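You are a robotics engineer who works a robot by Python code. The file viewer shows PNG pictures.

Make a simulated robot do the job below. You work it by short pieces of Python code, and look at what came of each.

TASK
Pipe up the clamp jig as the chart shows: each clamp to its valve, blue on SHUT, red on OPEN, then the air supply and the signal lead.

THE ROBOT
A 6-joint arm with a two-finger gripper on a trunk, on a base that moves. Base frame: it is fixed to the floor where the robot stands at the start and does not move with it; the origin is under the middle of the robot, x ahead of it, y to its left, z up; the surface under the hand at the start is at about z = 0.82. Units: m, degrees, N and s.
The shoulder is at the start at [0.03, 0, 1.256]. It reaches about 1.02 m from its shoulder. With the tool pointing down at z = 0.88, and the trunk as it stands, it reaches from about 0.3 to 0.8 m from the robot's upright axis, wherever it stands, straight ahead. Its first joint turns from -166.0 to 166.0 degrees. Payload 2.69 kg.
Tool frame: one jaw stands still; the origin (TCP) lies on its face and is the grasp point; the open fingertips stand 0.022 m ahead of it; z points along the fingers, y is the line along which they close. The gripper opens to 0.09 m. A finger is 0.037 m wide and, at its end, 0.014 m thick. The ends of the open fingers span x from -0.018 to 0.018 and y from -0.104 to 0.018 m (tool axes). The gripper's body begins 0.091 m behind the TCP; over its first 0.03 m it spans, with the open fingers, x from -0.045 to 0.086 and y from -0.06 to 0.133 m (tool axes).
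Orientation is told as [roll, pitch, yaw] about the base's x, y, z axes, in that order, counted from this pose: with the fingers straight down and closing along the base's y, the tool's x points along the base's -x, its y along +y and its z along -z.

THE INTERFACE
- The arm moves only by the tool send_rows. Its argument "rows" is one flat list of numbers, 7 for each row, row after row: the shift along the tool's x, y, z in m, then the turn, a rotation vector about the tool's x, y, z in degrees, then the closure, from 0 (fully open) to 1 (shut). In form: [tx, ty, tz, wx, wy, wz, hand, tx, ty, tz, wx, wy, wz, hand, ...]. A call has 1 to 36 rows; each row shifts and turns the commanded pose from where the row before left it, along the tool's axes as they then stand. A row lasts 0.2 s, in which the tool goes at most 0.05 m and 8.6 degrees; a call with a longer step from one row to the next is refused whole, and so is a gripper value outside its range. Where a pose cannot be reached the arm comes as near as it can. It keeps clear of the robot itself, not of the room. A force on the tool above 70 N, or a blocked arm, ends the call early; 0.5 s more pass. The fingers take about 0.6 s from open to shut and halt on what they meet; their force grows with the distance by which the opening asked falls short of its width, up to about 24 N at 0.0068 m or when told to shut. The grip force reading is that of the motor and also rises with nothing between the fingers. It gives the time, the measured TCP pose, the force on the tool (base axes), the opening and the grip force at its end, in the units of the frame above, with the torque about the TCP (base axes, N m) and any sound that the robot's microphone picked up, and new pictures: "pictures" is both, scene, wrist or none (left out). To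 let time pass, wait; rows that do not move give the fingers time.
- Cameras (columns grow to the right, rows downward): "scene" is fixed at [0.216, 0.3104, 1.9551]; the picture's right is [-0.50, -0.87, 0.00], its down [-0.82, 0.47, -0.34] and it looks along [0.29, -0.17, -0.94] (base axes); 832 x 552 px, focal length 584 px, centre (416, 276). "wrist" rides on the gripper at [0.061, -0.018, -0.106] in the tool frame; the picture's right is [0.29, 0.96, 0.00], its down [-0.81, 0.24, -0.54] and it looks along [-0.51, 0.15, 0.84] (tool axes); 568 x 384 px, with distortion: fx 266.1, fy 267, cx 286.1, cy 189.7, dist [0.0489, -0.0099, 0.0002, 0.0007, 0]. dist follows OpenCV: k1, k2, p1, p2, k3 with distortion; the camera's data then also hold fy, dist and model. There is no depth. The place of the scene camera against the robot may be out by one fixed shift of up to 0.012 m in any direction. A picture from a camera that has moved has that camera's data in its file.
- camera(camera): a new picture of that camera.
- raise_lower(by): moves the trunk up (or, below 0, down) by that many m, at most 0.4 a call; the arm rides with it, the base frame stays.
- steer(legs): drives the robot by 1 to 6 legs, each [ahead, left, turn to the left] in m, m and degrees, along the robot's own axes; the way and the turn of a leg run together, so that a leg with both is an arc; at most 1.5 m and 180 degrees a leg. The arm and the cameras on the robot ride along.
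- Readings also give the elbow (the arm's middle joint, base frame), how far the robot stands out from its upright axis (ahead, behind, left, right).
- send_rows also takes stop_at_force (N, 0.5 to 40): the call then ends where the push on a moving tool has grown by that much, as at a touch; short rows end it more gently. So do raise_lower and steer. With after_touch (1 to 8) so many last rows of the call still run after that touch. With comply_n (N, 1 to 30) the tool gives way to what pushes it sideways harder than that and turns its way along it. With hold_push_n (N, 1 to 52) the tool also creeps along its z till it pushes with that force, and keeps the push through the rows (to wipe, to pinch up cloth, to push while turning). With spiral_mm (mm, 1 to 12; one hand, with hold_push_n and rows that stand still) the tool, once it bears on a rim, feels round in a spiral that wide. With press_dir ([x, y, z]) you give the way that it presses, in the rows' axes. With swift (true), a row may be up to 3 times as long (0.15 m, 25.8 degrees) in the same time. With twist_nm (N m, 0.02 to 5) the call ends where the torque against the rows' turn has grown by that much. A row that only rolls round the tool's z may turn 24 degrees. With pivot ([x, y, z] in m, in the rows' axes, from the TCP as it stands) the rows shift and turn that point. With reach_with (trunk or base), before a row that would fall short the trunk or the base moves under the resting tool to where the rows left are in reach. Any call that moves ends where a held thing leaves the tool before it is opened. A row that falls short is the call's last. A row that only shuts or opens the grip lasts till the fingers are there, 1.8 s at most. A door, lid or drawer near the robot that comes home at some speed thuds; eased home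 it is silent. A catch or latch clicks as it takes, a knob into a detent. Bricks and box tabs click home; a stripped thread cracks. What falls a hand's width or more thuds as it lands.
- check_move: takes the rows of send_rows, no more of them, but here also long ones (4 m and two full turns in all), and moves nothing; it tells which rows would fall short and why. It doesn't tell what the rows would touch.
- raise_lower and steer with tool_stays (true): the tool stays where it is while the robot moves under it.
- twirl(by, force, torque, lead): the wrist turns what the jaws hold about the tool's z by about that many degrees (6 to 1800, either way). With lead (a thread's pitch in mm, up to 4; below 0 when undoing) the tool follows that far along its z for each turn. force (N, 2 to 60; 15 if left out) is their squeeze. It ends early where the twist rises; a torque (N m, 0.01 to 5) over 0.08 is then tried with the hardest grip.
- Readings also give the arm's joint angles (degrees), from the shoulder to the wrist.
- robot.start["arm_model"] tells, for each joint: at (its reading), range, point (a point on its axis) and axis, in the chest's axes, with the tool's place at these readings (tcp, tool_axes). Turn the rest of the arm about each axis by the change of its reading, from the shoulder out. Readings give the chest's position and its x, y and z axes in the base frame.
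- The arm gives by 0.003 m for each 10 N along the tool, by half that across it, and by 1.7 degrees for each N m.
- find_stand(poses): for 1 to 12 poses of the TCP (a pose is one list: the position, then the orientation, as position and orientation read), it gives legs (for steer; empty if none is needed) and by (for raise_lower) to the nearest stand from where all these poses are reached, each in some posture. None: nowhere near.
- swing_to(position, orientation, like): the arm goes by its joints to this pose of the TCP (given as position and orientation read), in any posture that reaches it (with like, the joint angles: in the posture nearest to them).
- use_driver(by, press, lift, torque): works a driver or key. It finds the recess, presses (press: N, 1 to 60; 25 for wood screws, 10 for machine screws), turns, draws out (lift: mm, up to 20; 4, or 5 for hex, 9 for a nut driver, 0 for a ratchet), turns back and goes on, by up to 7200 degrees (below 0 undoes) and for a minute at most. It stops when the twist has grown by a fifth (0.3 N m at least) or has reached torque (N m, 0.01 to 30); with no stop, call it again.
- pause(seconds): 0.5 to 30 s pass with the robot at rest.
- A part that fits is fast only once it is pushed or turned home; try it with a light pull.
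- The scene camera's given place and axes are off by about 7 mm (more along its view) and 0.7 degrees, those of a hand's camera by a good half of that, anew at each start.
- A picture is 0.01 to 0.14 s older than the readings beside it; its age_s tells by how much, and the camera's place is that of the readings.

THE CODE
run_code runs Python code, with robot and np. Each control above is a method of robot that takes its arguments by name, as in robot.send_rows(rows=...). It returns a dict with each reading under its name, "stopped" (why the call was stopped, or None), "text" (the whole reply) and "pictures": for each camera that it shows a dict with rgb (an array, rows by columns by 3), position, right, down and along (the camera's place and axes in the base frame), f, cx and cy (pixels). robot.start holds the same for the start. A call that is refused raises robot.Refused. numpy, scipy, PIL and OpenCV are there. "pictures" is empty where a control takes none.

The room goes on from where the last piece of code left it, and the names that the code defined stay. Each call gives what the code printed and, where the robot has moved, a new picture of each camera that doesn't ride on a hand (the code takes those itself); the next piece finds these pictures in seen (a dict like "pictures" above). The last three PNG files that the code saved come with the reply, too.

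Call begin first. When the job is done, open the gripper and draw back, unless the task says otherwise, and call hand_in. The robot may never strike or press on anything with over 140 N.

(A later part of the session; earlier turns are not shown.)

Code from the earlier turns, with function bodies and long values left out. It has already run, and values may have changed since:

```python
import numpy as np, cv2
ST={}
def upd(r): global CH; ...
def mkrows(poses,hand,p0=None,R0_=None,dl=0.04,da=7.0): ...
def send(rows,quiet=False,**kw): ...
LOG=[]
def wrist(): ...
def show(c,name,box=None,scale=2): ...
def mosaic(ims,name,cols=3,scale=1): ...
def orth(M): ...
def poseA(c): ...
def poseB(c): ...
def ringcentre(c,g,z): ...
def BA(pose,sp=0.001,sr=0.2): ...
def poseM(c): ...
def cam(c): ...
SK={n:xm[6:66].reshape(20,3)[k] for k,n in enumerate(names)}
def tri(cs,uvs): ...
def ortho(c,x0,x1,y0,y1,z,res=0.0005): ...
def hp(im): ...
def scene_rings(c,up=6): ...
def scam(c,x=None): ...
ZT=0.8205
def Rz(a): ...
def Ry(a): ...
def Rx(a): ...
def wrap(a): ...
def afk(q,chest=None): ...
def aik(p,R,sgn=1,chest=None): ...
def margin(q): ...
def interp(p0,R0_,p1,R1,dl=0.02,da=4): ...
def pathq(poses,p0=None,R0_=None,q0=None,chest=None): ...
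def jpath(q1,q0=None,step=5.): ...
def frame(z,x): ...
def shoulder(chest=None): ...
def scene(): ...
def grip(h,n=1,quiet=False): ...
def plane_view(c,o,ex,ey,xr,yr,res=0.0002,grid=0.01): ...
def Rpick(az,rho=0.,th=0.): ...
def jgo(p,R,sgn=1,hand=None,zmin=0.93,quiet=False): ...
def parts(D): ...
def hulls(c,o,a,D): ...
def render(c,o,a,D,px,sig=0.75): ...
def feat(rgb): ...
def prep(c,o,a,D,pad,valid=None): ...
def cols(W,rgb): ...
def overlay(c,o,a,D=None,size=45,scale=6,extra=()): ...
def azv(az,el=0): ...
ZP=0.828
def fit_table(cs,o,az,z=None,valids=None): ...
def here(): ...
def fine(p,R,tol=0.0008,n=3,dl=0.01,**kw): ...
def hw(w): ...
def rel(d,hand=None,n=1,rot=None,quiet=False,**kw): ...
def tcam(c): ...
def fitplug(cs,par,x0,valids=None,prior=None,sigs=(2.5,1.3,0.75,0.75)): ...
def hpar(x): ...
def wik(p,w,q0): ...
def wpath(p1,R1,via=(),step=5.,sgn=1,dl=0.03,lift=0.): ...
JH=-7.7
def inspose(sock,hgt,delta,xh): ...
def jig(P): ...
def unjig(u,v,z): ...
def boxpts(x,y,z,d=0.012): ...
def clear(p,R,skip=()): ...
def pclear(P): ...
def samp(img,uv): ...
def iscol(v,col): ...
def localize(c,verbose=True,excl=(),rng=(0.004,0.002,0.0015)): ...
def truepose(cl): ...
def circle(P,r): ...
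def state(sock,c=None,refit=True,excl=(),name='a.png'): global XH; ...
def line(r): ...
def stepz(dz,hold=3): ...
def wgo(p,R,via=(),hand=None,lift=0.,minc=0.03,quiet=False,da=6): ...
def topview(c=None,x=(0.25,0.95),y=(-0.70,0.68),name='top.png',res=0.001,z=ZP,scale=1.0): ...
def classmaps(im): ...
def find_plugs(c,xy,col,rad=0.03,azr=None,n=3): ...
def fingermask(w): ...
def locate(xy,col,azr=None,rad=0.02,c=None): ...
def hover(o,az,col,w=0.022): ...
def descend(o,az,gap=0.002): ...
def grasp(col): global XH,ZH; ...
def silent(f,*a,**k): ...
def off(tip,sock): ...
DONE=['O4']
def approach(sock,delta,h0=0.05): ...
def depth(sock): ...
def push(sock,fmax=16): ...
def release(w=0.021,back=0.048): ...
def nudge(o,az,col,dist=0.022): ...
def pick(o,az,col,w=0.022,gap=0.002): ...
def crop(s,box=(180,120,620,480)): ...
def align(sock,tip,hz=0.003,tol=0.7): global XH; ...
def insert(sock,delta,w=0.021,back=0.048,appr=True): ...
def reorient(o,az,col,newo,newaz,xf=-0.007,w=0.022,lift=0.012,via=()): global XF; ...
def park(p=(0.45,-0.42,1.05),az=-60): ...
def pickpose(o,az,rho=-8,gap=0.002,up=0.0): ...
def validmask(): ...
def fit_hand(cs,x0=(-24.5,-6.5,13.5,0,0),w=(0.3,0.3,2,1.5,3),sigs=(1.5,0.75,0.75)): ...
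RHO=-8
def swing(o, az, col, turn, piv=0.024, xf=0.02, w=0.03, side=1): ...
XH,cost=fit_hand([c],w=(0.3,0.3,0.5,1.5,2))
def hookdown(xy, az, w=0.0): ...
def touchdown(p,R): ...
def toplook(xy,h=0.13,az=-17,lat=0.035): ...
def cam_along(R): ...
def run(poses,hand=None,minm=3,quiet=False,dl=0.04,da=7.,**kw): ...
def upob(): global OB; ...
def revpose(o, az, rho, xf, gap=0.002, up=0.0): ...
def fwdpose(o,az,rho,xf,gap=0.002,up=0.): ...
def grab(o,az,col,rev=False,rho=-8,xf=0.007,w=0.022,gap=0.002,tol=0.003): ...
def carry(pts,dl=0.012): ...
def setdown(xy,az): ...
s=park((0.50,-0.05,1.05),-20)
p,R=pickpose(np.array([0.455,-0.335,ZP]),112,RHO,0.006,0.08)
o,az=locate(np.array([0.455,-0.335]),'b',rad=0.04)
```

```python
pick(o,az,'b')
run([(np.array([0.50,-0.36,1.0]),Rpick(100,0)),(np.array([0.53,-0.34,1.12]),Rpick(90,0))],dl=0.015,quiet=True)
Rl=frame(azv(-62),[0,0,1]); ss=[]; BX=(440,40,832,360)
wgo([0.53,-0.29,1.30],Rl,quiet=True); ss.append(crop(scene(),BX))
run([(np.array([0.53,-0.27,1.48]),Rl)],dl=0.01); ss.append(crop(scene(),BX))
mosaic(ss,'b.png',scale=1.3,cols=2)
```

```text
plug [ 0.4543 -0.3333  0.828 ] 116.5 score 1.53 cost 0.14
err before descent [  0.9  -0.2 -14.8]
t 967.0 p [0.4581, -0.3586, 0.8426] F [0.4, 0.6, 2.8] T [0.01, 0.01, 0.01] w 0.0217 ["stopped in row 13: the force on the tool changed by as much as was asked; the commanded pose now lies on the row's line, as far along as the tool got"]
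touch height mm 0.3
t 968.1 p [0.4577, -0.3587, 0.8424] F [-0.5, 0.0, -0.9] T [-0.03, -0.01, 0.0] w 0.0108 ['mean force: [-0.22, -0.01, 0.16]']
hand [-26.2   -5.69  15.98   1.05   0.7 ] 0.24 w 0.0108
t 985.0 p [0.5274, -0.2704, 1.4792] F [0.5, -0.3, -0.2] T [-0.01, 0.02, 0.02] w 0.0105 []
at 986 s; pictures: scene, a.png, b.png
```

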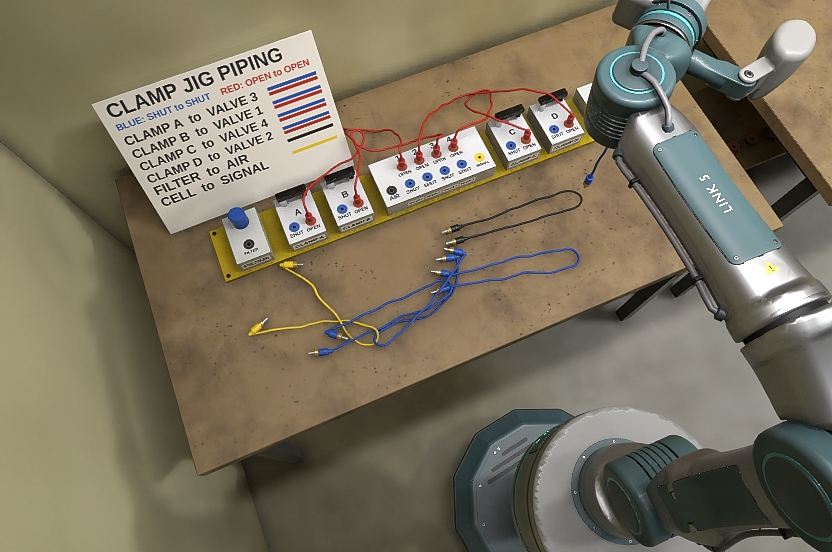

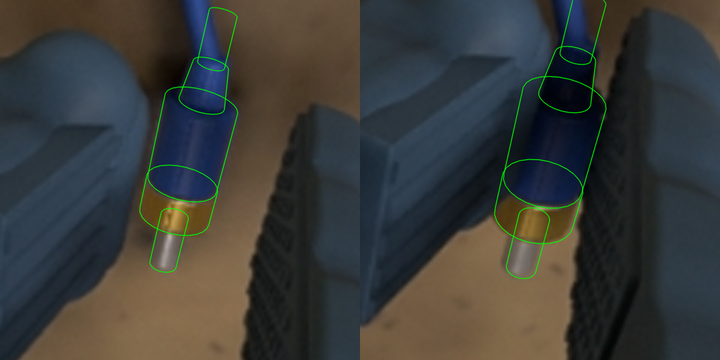

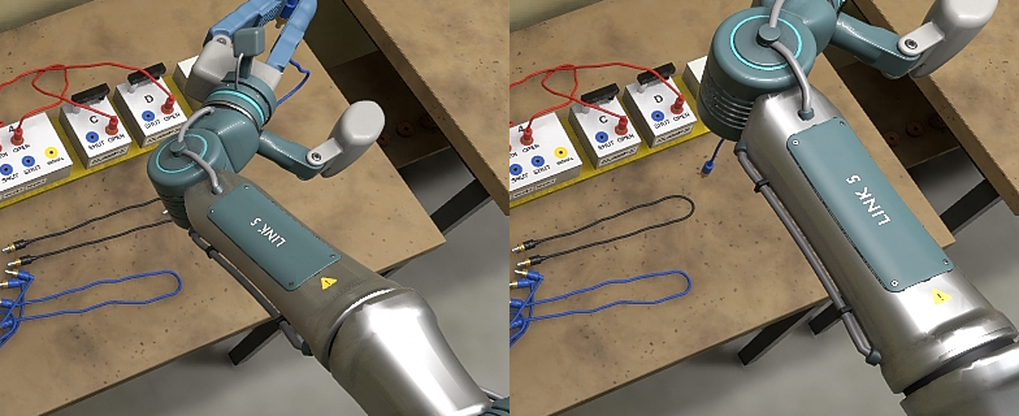

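```python
Hd=lambda h:frame(azv(h),[0,0,1])
P=[(np.array([0.41,-0.42,1.49]),Hd(-80)),(np.array([0.42,-0.41,1.43]),Hd(-80))]
print(pathq(P)[1]); run(P,dl=0.01,quiet=True); upd(robot.pause(seconds=1))
p,R=inspose(SK['S3'],0.09,-16,XH)
P=[(np.array([0.52,-0.28,1.34]),Hd(-62)),(np.array([0.61,-0.16,1.20]),Hd(-42)),(p+[-0.05,0,0.06],R)]
print(pathq(P)[1]); run(P,dl=0.012); c=wrist(); show(c,'a.png',scale=1.3)
XH,cost=fit_hand([c],w=(0.3,0.3,0.7,1.5,2)); ZH=XH[2]; print(XH,cost); show(overlay(tcam(c),*hpar(XH),size=60,scale=5),'b.png',scale=0.6)
```

```text
42.70985576642914
13.403177127493962
t 1008.1 p [0.6661, -0.0713, 1.0481] F [-0.2, -0.3, 0.6] T [0.02, 0.0, -0.01] w 0.0105 []
[-24.8211  -4.9602  13.5886   2.1266  -4.4396] 0.23279542596190056
at 1008 s; pictures: scene, a.png, b.png
```

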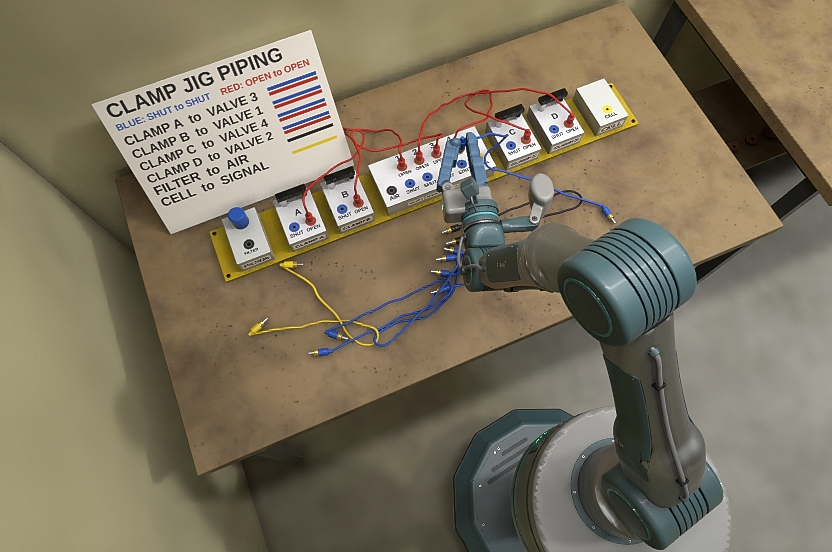

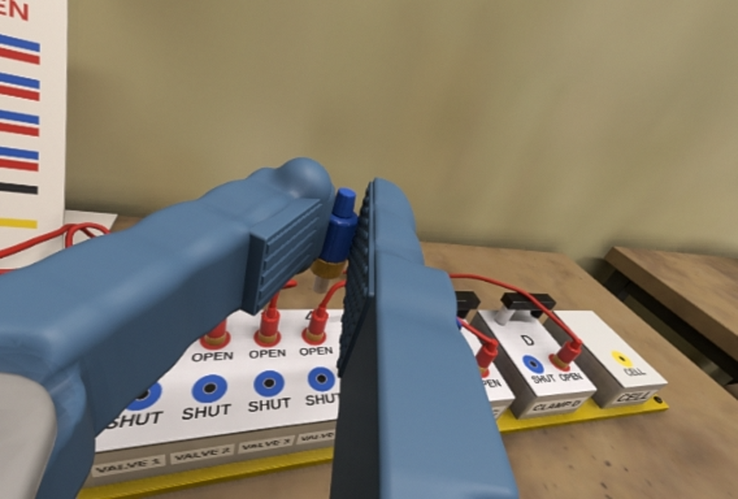

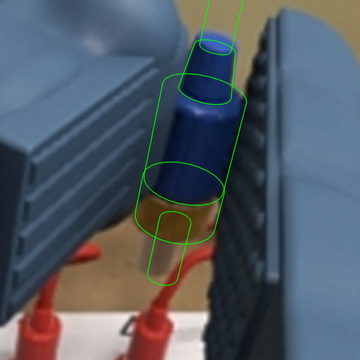

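```python
def parts(D): return [(0,D['Lp'],D['rp'],D['rp'],1),(-D['Lc'],0,D['rc'],D['rc'],2),(-D['Lb'],-D['Lc'],D['rb'],D['rb'],3),(-D['Lb']-0.008,-D['Lb'],0.0034,0.0045,3)]
def fit_hand(cs,x0=None,w=(0.3,15,4,8,6),sigs=(1.2,0.75,0.75)):
    wd=ST['r']['width']; z0=13.3+max(0,0.0109-wd)*3300
    x0=np.array([-24.5 if x0 is None else x0[0],-6.55,z0,-1.0,0.3])
    return fitplug([tcam(c) for c in cs],hpar,x0,prior=lambda x:(x-x0)*np.array(w),valids=[validmask()]*len(cs),sigs=sigs)
XH,cost=fit_hand([c]); print(XH,cost); o1=overlay(tcam(c),*hpar(XH),size=60,scale=5)
p,R=inspose(SK['S3'],0.06,-16,XH); run([(p+[-0.03,0,0.01],R)],dl=0.015,quiet=True)
tip=approach('S3',-16); mosaic([o1,ST['ov']],'a.png',cols=2,scale=0.7); show(LOG[-1],'b.png',scale=1.3); print(ST['r']['force'])
```

```text
[-24.5332  -5.4273  14.406    1.3356  -0.1306] 0.1929286677678836
loc [ 0.76  0.24  0.29  0.06  0.02 -0.09  0.12] rms 0.21 {'S3': 38, 'O1': 11, 'SIG': 31, 'CS': 48, 'CO': 12, 'DS': 44, 'DO': 37}
hand [-24.23  -6.57  14.09  -0.94   0.74] 0.18
tip-sock (u,v,z) mm [0.82 0.11 7.15] axis [ 0.2 -0.2]
[-0.2, 0.4, 0.2]
at 1013 s; pictures: scene, a.png, b.png
```

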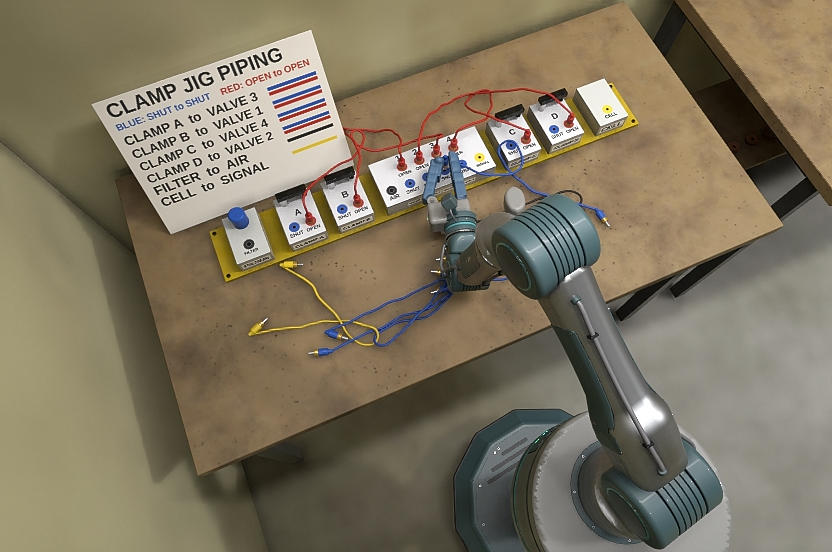

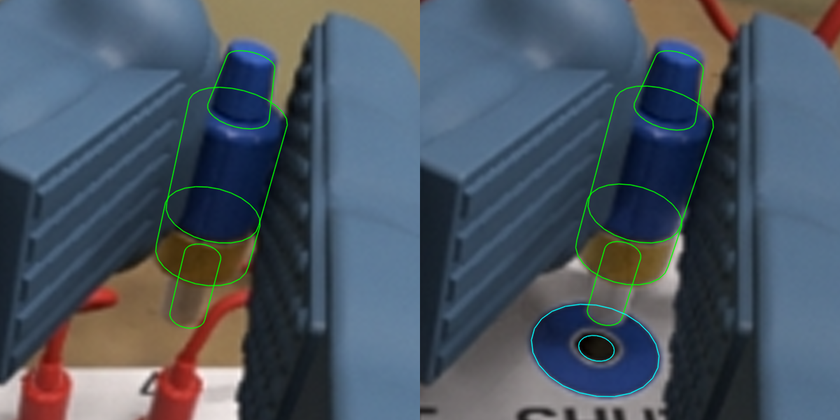

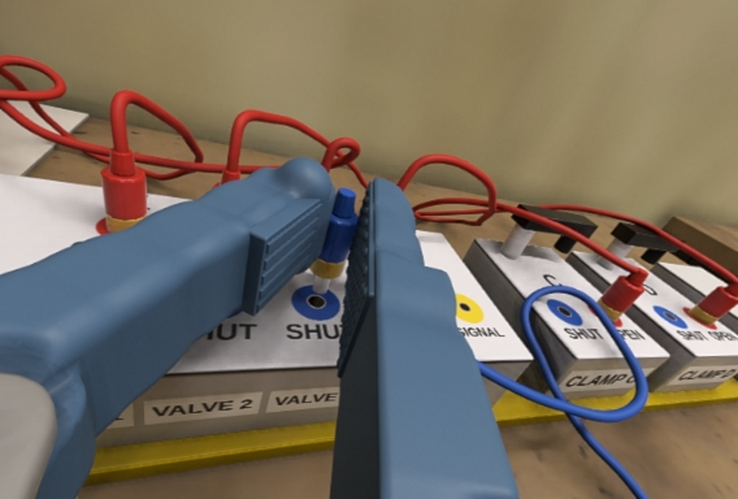

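```python
insert('S3',-16,appr=False)
```

```text
align [ 1.05 -0.75  2.66] [-24.1  -6.6  14.1  -0.9   1.4] [0.5, 0.1, -1.0]
align [ 0.79 -0.21  3.44] [-24.1  -6.6  13.9  -0.9   1. ] [-0.1, 0.5, -0.7]
entered [ 0.02  0.12 -3.49] [-0.8, 1.3, 4.0]
['heard: snap'] at step 4
forces [3.77, 6.94, 8.65, 11.61, 8.94, 10.65, 15.3, 17.55] depth [  0.12   0.1  -12.24] lateral F [-4.52, 1.35]
pull [13.59, 8.17, 4.11, 0.43, -4.45] depth [ -0.09   0.06 -12.19]
SEATED
at 1032 s; pictures: scene, a.png, b.png
```

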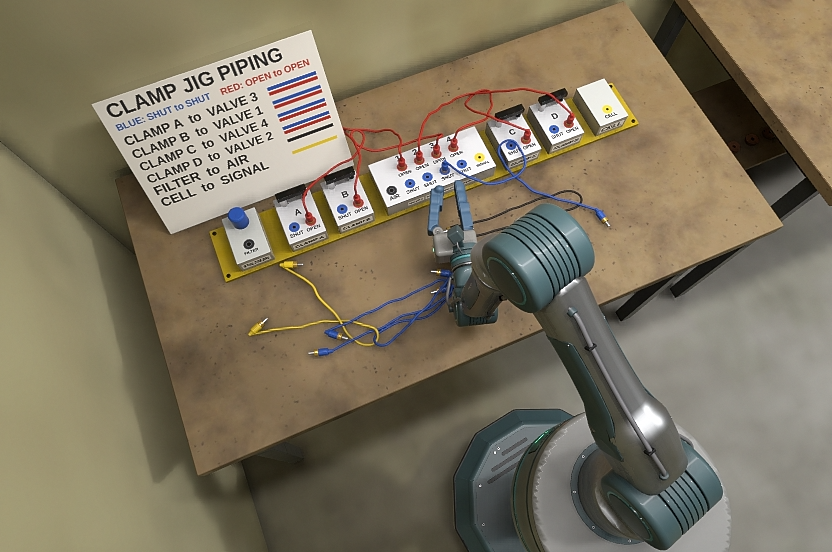

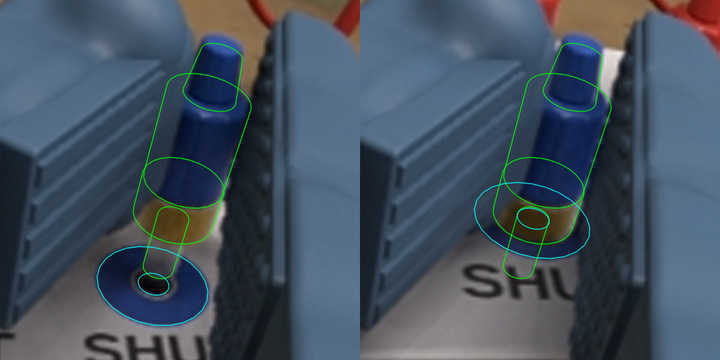

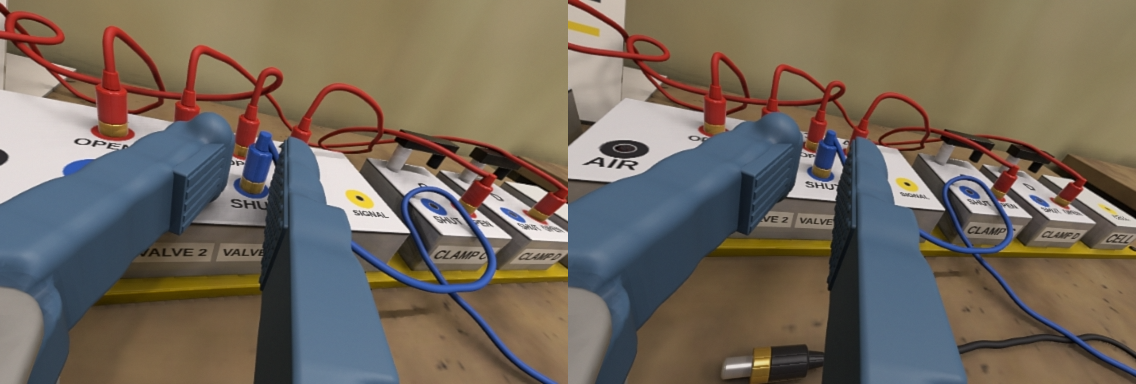

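```python
upob(); s=scene(); f=find_plugs(s,(0.47,-0.33),'b',0.05); print(f)
o,az,_=f[0]
run([(ST['p']+np.array([-0.03,0.01,0.12]),ST['R'])],quiet=True,dl=0.025)
p,R=pickpose(o,az,RHO,0.004,0.10); print(aik(p,R).round(0))
wgo(p,R,via=[[0.55,-0.15,1.08]],hand=hw(0.022),quiet=True)
pick(o,az,'b')
```

```text
[(array([ 0.4689, -0.3178,  0.828 ]), -180.0, 1.32), (array([ 0.5053, -0.3206,  0.828 ]), -6.0, 0.95), (array([ 0.4738, -0.3066,  0.828 ]), 132.0, 0.93)]
[ 32.  29.   0. 101.  -9.  46. 154.]
plug [ 0.4688 -0.3181  0.828 ] -179.5 score 1.36 cost 0.16
err before descent [ -0.2  -0.5 -16.8]
t 1053.1 p [0.4937, -0.326, 0.841] F [0.0, 1.0, 0.8] T [0.01, -0.03, 0.01] w 0.021 ["stopped in row 13: the force on the tool changed by as much as was asked; the commanded pose now lies on the row's line, as far along as the tool got"]
touch height mm -1.3
t 1054.3 p [0.4952, -0.3257, 0.8425] F [-0.2, 0.4, 0.3] T [-0.01, -0.02, 0.01] w 0.0111 ['mean force: [0.13, 0.03, 0.11]']
hand [-29.93  -5.84  19.88   0.46  -0.21] 0.33 w 0.0111
at 1055 s; pictures: scene, a.png
```

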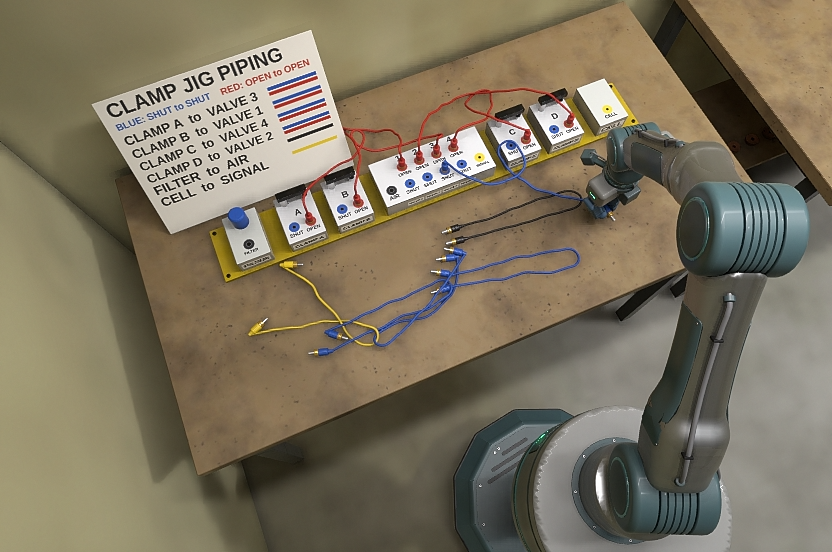

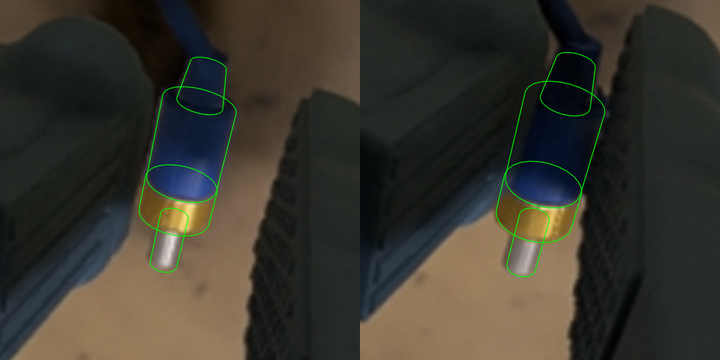

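```python
XH=np.array([-24.5,-6.55,13.2,-1,0.3])
run([(ST['p']+[0.04,0.04,0.11],Rpick(-160,-8))],quiet=True)
Rl=Hd(JH-20)
wgo(unjig(-0.05,-0.03,0.42),Rl,via=[[0.60,-0.18,1.14]]); s0=scene()
P=[(unjig(0.05,-0.01,0.44),Rl),(unjig(0.16,-0.01,0.39),Rl)]
print(pathq(P)[1],pclear(P))
run(P,dl=0.012); s1=scene()
run([(unjig(0.16,0.0,0.2),Rl)],dl=0.012); s2=scene()
mosaic([s['rgb'][0:260,280:600] for s in (s0,s1,s2)],'b.png',cols=3,scale=1.7)
```

```text
t 1074.0 p [0.6839, -0.0544, 1.2953] F [0.5, 0.1, -0.8] T [-0.01, -0.02, 0.02] w 0.0111 []
31.589347318401124 (np.float64(0.0544), ('body', 3))
t 1078.8 p [0.8911, -0.0685, 1.2627] F [-0.3, 0.3, -0.2] T [0.05, -0.01, 0.03] w 0.0111 []
t 1082.5 p [0.8974, -0.0536, 1.0732] F [-0.4, -0.6, -0.4] T [-0.01, 0.06, -0.02] w 0.0111 []
at 1083 s; pictures: scene, b.png
```

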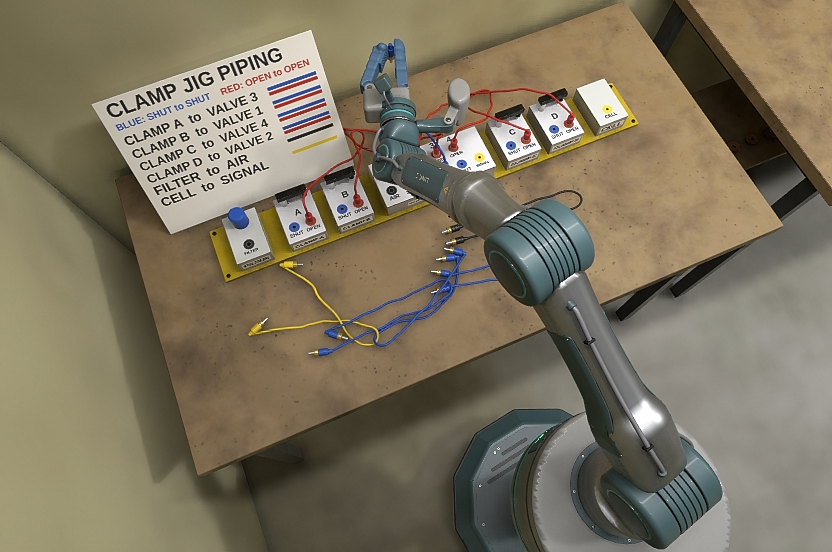

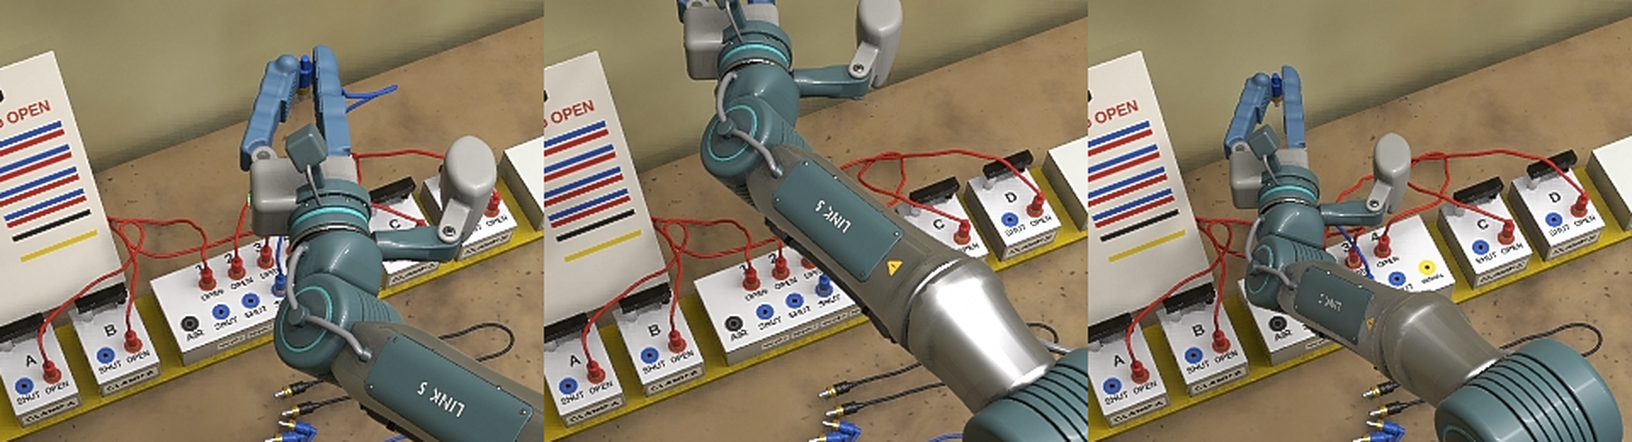

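```python
p,R=inspose(SK['AS'],0.10,-12,XH)
P=[(unjig(0.05,0.06,0.19),Rl),(unjig(0.03,0.18,0.17),Rl)]; print(pathq(P)[1],pclear(P)); run(P,dl=0.01); s0=scene()
P=[(p,R)]; run(P,dl=0.01); s1=scene()
mosaic([s['rgb'][60:280,240:520] for s in (s0,s1)],'b.png',cols=2,scale=2.4); show(wrist(),'a.png',scale=1.3)
```

```text
29.35604832984572 (np.float64(0.0297), ('fing', 3))
t 1088.8 p [0.7886, 0.1412, 1.0426] F [0.5, -0.1, -0.3] T [0.03, -0.01, 0.0] w 0.0111 []
t 1091.9 p [0.7638, 0.2617, 0.9982] F [-0.3, -0.3, -0.6] T [0.0, -0.02, 0.01] w 0.0111 []
at 1092 s; pictures: scene, b.png, a.png
```

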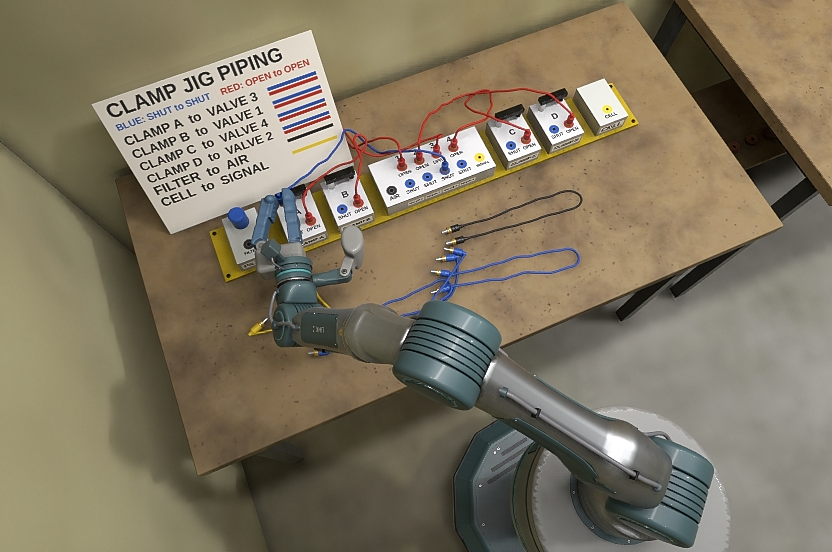

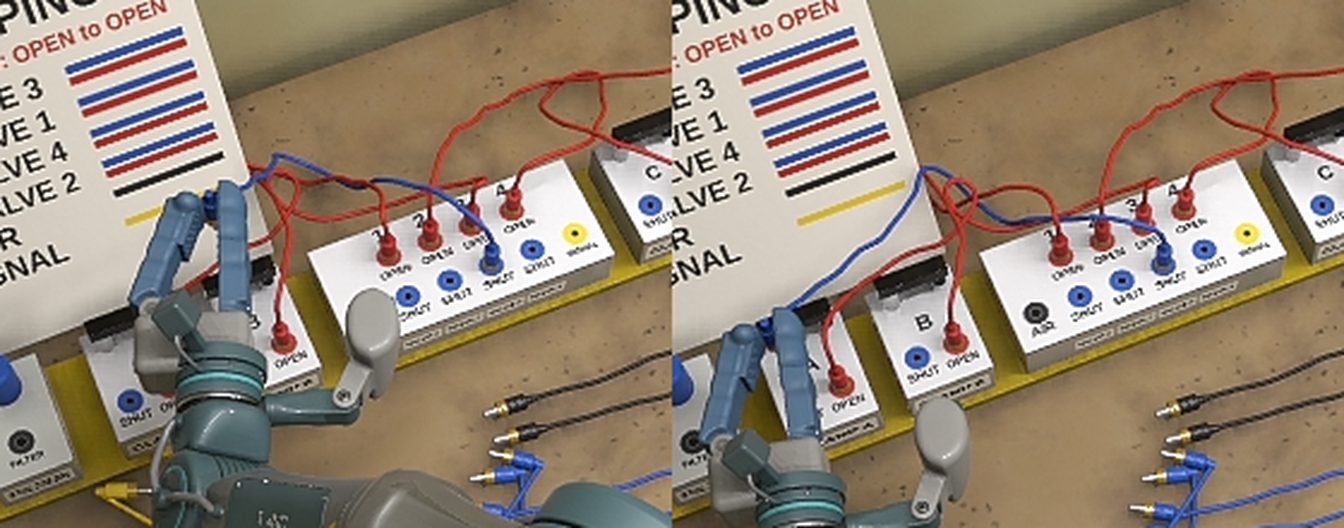

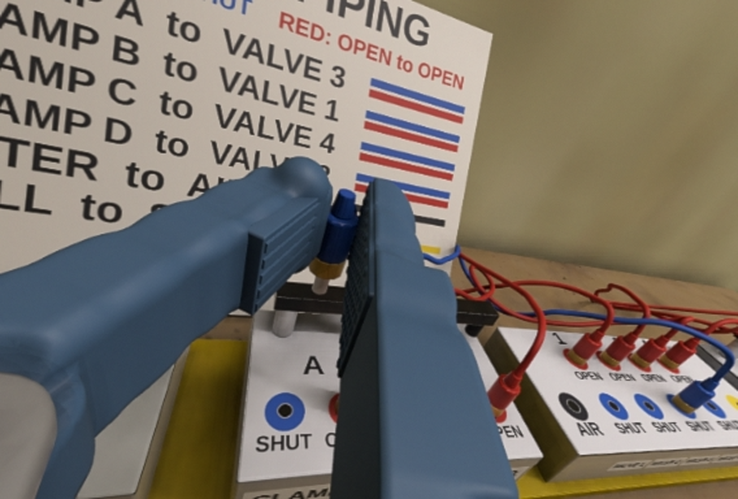

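```python
_state=state
def state(sock,c=None,refit=True,excl=(),name='a.png'):
    global XH
    if refit and (abs(XH[0]+24.5)>3): XH[0]=-24.5
    return _state(sock,c,refit,excl)
insert('AS',-15)
```

```text
loc [ 0.94 -0.12  0.47  0.02  0.05 -0.07  0.12] rms 0.18 {'AS': 27, 'BS': 48, 'BO': 36, 'AIR': 48, 'S1': 48, 'S2': 44, 'O1': 36, 'O2': 28, 'O3': 24}
hand [-23.24  -6.73  12.42  -1.32   2.01] 0.21
tip-sock (u,v,z) mm [ 1.35 -0.67  6.16] axis [-0.2  0.1]
align [ 1.21 -0.14  4.13] [-23.4  -6.7  12.7  -1.3   2.4] [-0.1, -0.1, -0.1]
align [-0.55  1.35  4.44] [-22.5  -6.8  11.7  -1.2   2.9] [0.4, -0.1, 0.0]
align [-0.49  0.76  4.64] [-22.5  -6.8  11.7  -1.2   2.9] [1.2, 0.2, 0.6]
align [ 0.8  -0.68  3.98] [-22.5  -6.8  11.7  -1.2   2.9] [-0.4, 0.4, 0.2]
align [0.23 0.01 4.19] [-22.5  -6.8  11.7  -1.2   2.9] [-0.2, -0.7, -0.8]
t 1100.1 p [0.763, 0.2619, 0.9089] F [-1.3, -0.9, -0.1] T [-0.03, 0.09, -0.01] w 0.0111 ["stopped in row 7: the force on the tool changed by as much as was asked; the commanded pose now lies on the row's line, as far along as the tool got"]
entered [-0.67  0.65  0.35] [-1.3, -0.9, -0.1]
entered [-0.93  0.65 -0.29] [-0.54, 1.51, 2.16]
NOT SEATED
at 1101 s; pictures: scene, a.png, b.png
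```

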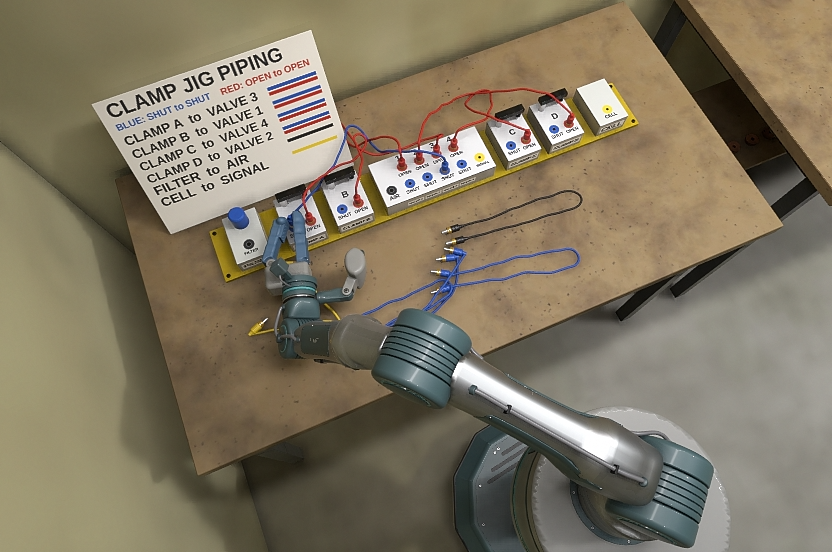

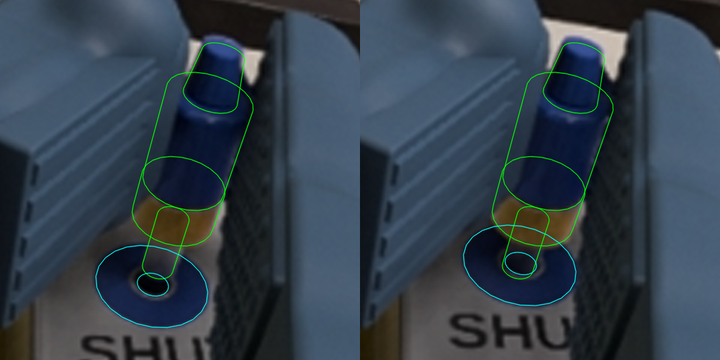

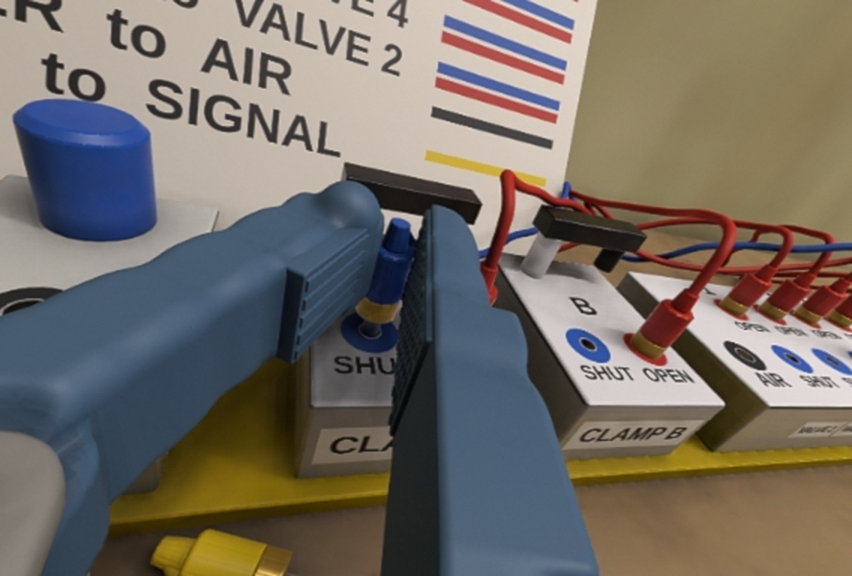

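```python
def finish(sock,w=0.021,back=0.048):
    ok=push(sock); print('SEATED' if ok else 'NOT SEATED'); show(ST['ov'],'a.png',scale=0.6)
    if ok:
        DONE.append(sock); upob(); cs=release(w,back); mosaic(cs,'b.png',cols=2)
    else: show(LOG[-1],'b.png',scale=1.5)
finish('AS')
```

```text
t 1103.4 p [0.7633, 0.2617, 0.9025] F [-1.5, -0.1, -0.4] T [0.01, 0.01, -0.03] w 0.0111 ["stopped in row 8: the force on the tool changed by as much as was asked; the commanded pose now lies on the row's line, as far along as the tool got"]
entered [-1.18  0.87 -5.29] [-1.5, -0.1, -0.4]
['heard: snap'] at step 3
forces [3.88, 7.77, 10.52, 9.29, 10.81, 14.42, 18.26] depth [-1.34  1.03 -9.99] lateral F [-5.52, 0.89]
pull [14.34, 9.89, 5.44, 1.07, 0.32, -2.75] depth [-1.5   0.98 -9.83]
SEATED
at 1118 s; pictures: scene, a.png, b.png
```

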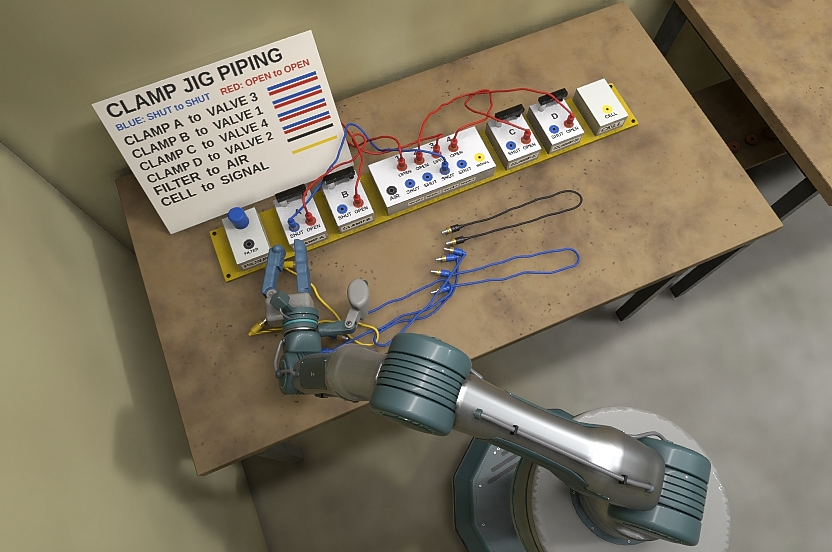

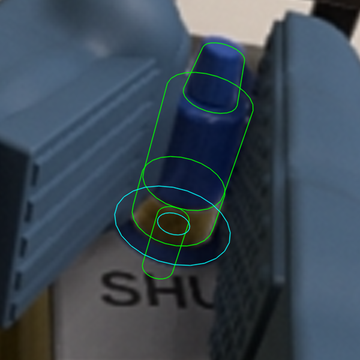

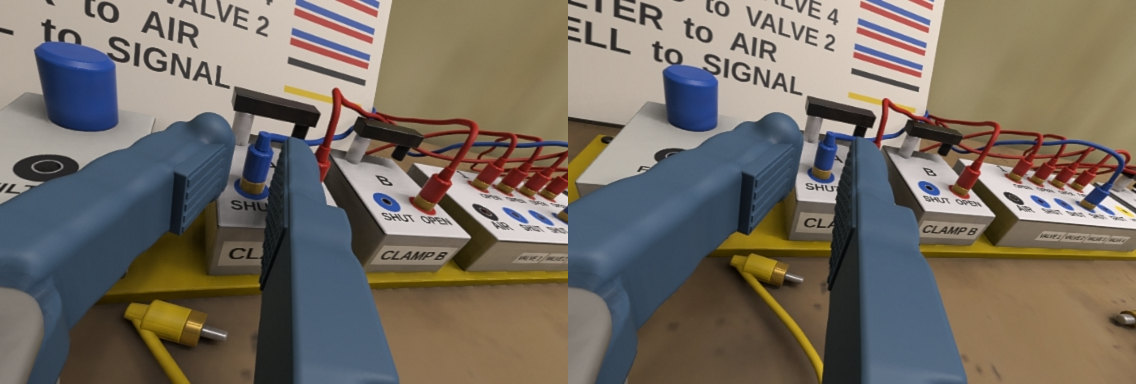

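```python
def fit_hand(cs,x0=None,w=(1.0,15,25,8,8),sigs=(1.2,0.75,0.75)):
    wd=ST['r']['width']; z0=max(12.8,13.4+(0.0109-wd)*3300)
    x0=np.array([-24.5,-6.55,z0,-1.0,0.3])
    return fitplug([tcam(c) for c in cs],hpar,x0,prior=lambda x:(x-x0)*np.array(w),valids=[validmask()]*len(cs),sigs=sigs)
run([(ST['p']+np.array([-0.03,0.0,0.13]),ST['R'])],quiet=True,dl=0.025)
wgo([0.55,-0.25,0.97],Rpick(-100),via=[[0.56,0.05,1.08]],hand=1.0,quiet=True)
p,R,c=hookdown([0.554,-0.272],-100); print(clear(p,R,['fing']))
topview(cam(c),x=(0.50,0.62),y=(-0.33,-0.17),res=0.0003,z=0.823)
e=touchdown(p,R)
if e<0.002:
    run([(np.array([0.55,-0.42,ZT+0.0232]),R),(np.array([0.56,-0.575,ZT+0.0232]),R)],dl=0.01,stop_at_force=7)
    rel([0.0,0.006,0.002],quiet=True); rel([0,0,0.09],n=5)
```

```text
(np.float64(0.0182), ('side', 6))
t 1138.9 p [0.5489, -0.2711, 0.842] F [0.3, 1.6, 2.1] T [0.01, -0.01, 0.01] w 0.0 ["stopped in row 11: the force on the tool changed by as much as was asked; the commanded pose now lies on the row's line, as far along as the tool got"]
touch -0.5
t 1152.0 p [0.5605, -0.5757, 0.8453] F [-0.8, 1.1, 4.1] T [-0.04, -0.02, 0.02] w 0.0 []
t 1155.8 p [0.5596, -0.5686, 0.9347] F [-0.1, -0.9, 0.4] T [0.0, 0.02, 0.01] w 0.0 []
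at 1156 s; pictures: scene, top.png
```

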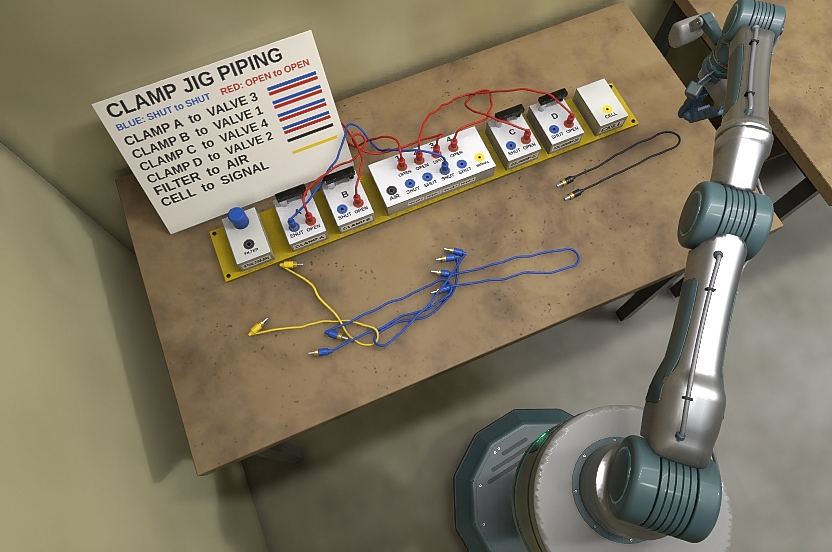

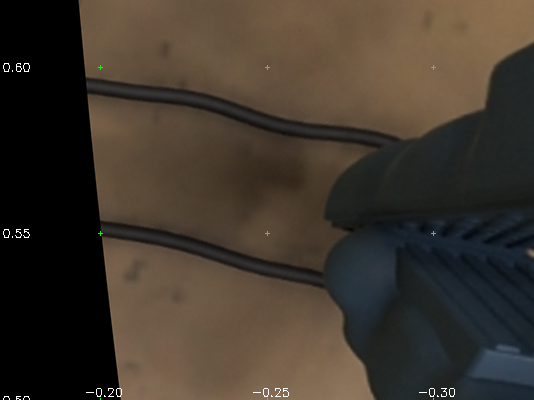

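```python
p,R=toplook([0.56,0.03],0.10); wgo(p,R,via=[[0.54,-0.3,1.03]],hand=0.0,quiet=True); c=wrist()
topview(cam(c),x=(0.46,0.66),y=(-0.08,0.16),res=0.00025,z=0.829)
print(find_plugs(cam(c),(0.59,0.02),'b',0.05,n=5))
```

```text
[(array([0.556 , 0.0518, 0.828 ]), 48.0, 1.56), (array([0.5777, 0.0273, 0.828 ]), 60.0, 1.51), (array([0.584 , 0.0028, 0.828 ]), 48.0, 1.39), (array([0.5658, 0.0294, 0.828 ]), 102.0, 0.99), (array([0.563, 0.042, 0.828]), 12.0, 0.91)]
at 1162 s; pictures: scene, top.png
```

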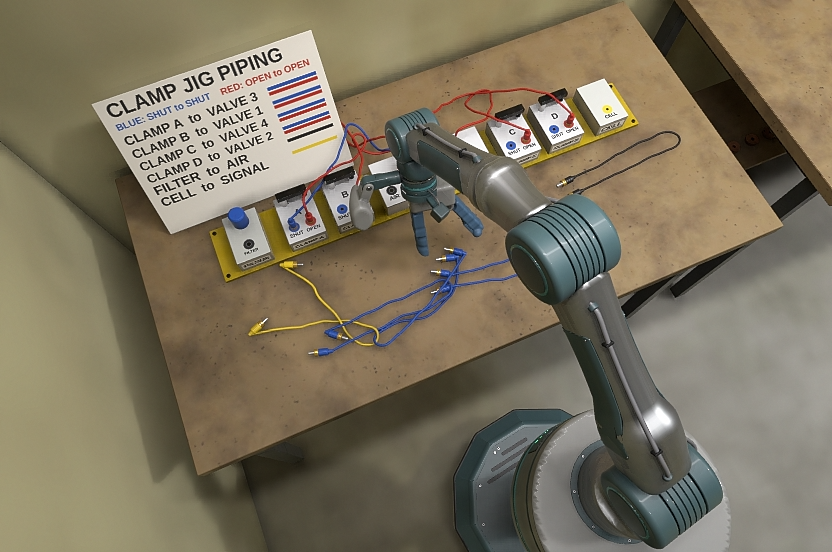

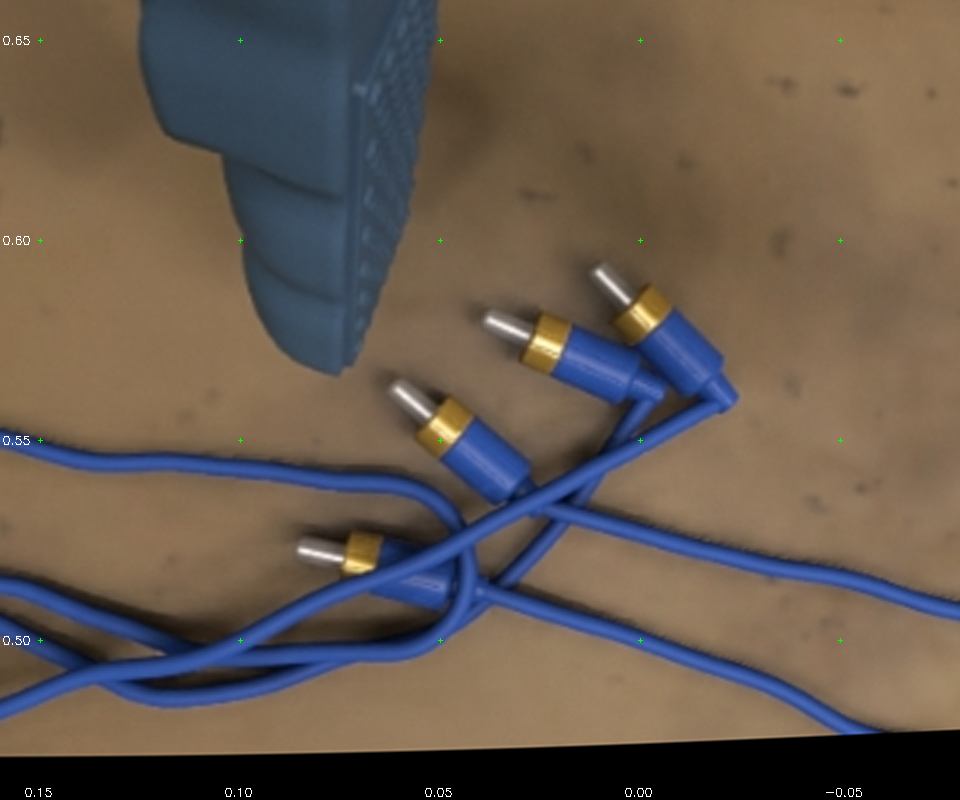

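```python
def swing(o,az,col,turn,piv=0.024,xf=0.020,w=0.03,side=1,lat=0.0063,refind=True):
    o=np.array([o[0],o[1],ZP])
    a=azv(az); left=np.cross([0,0,1],a); R=Rpick(az if side>0 else az+180,-2)
    p=o+a*xf+left*lat*side; p[2]=ZT+0.0235
    wgo(p+[0,0,0.07],R,hand=hw(w),quiet=True,minc=0.01,lift=0.02); run([(p+[0,0,0.03],R)],quiet=True,dl=0.01)
    if refind:
        c=wrist(); o,az,cost=fit_table([cam(c)],o,az,valids=[fingermask(ST['r']['width'])]); print('refit',o,round(az,1))
        a=azv(az); left=np.cross([0,0,1],a); R=Rpick(az if side>0 else az+180,-2); p=o+a*xf+left*lat*side; p[2]=ZT+0.0235
    fine(p+[0,0,0.018],R,tol=0.0009,n=3)
    r=silent(rel,[0,0,p[2]-ST['p'][2]-0.005],n=12,stop_at_force=3); e=ST['p'][2]-(ZT+0.022); print('touch',round(e*1000,1))
    if e>0.003: show(wrist(),'a.png',scale=1.5); raise RuntimeError('touched early')
    rel([0,0,0.0025],quiet=True)
    c0=o-a*piv; P=[]
    for t in np.linspace(0,1,int(abs(turn)/5)+1)[1:]:
        M=Rz(turn*t); P.append((c0+M@(p-c0)+[0,0,0.0008],M@R))
    print('clear',min(clear(*x,['fing'])[0] for x in P))
    run(P,quiet=True,da=5.1)
    rel(Rz(turn)@left*0.004*side,quiet=True); rel([0,0,0.045],n=4,quiet=True)
    return c0+Rz(turn)@(o-c0),az+turn
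o,az,cost=fit_table([cam(c)],[0.584,0.003],40); print(o,az,cost)
o,az=swing(o,az,'b',-100,piv=0.021,xf=0.025,lat=0.0042,refind=False)
p,R=toplook([0.56,0.0],0.10); wgo(p,R,hand=0.0,quiet=True); c=wrist()
topview(cam(c),x=(0.46,0.66),y=(-0.10,0.14),res=0.0003,z=0.829)
```

```text
[0.5843 0.0028 0.828 ] 45.110700238588784 0.13308485860520827
touch 0.1
clear 0.0445
at 1181 s; pictures: scene, top.png
```

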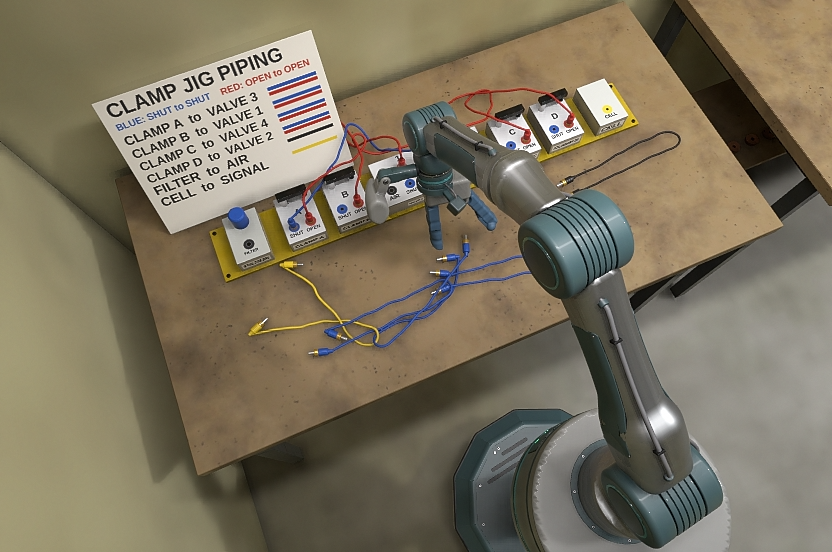

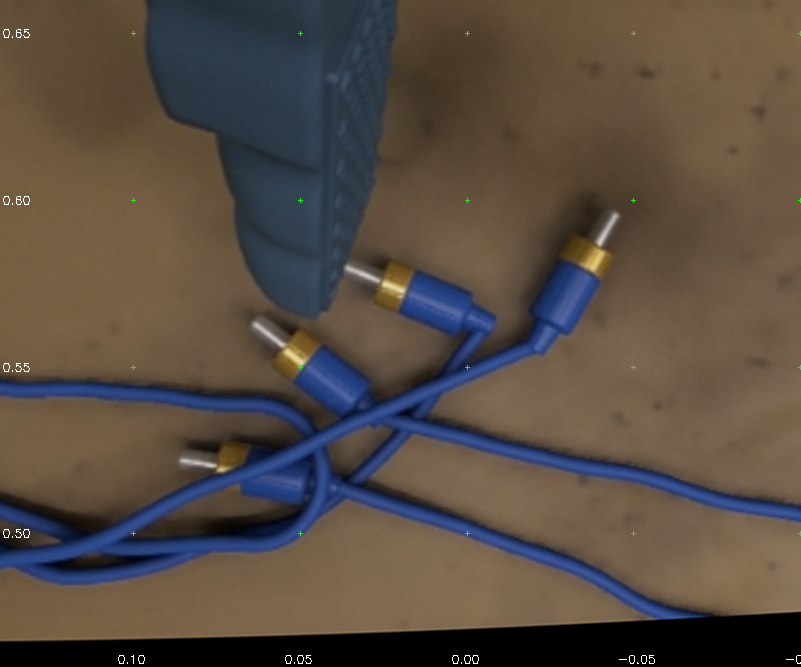

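```python
o,az=grab([0.587,-0.038],-28,'b',xf=0.007); ss=[]; BX=(200,230,520,460)
carry([(0.575,-0.01,-28,0.09),(0.52,0.14,0,0.22)]); ss.append(crop(scene(),BX))
carry([(0.47,0.33,50,0.23),(0.46,0.47,85,0.11),(0.465,0.515,90,0.03)]); ss.append(crop(scene(),BX))
mosaic(ss,'b.png',cols=2,scale=2)
```

```text
clear (np.float64(0.0768), ('side', 0))
plug [ 0.5866 -0.037   0.828 ] -29.4 score 1.66 cost 0.14
touch mm -0.9
width 0.0117
at 1208 s; pictures: scene, a.png, b.png
```

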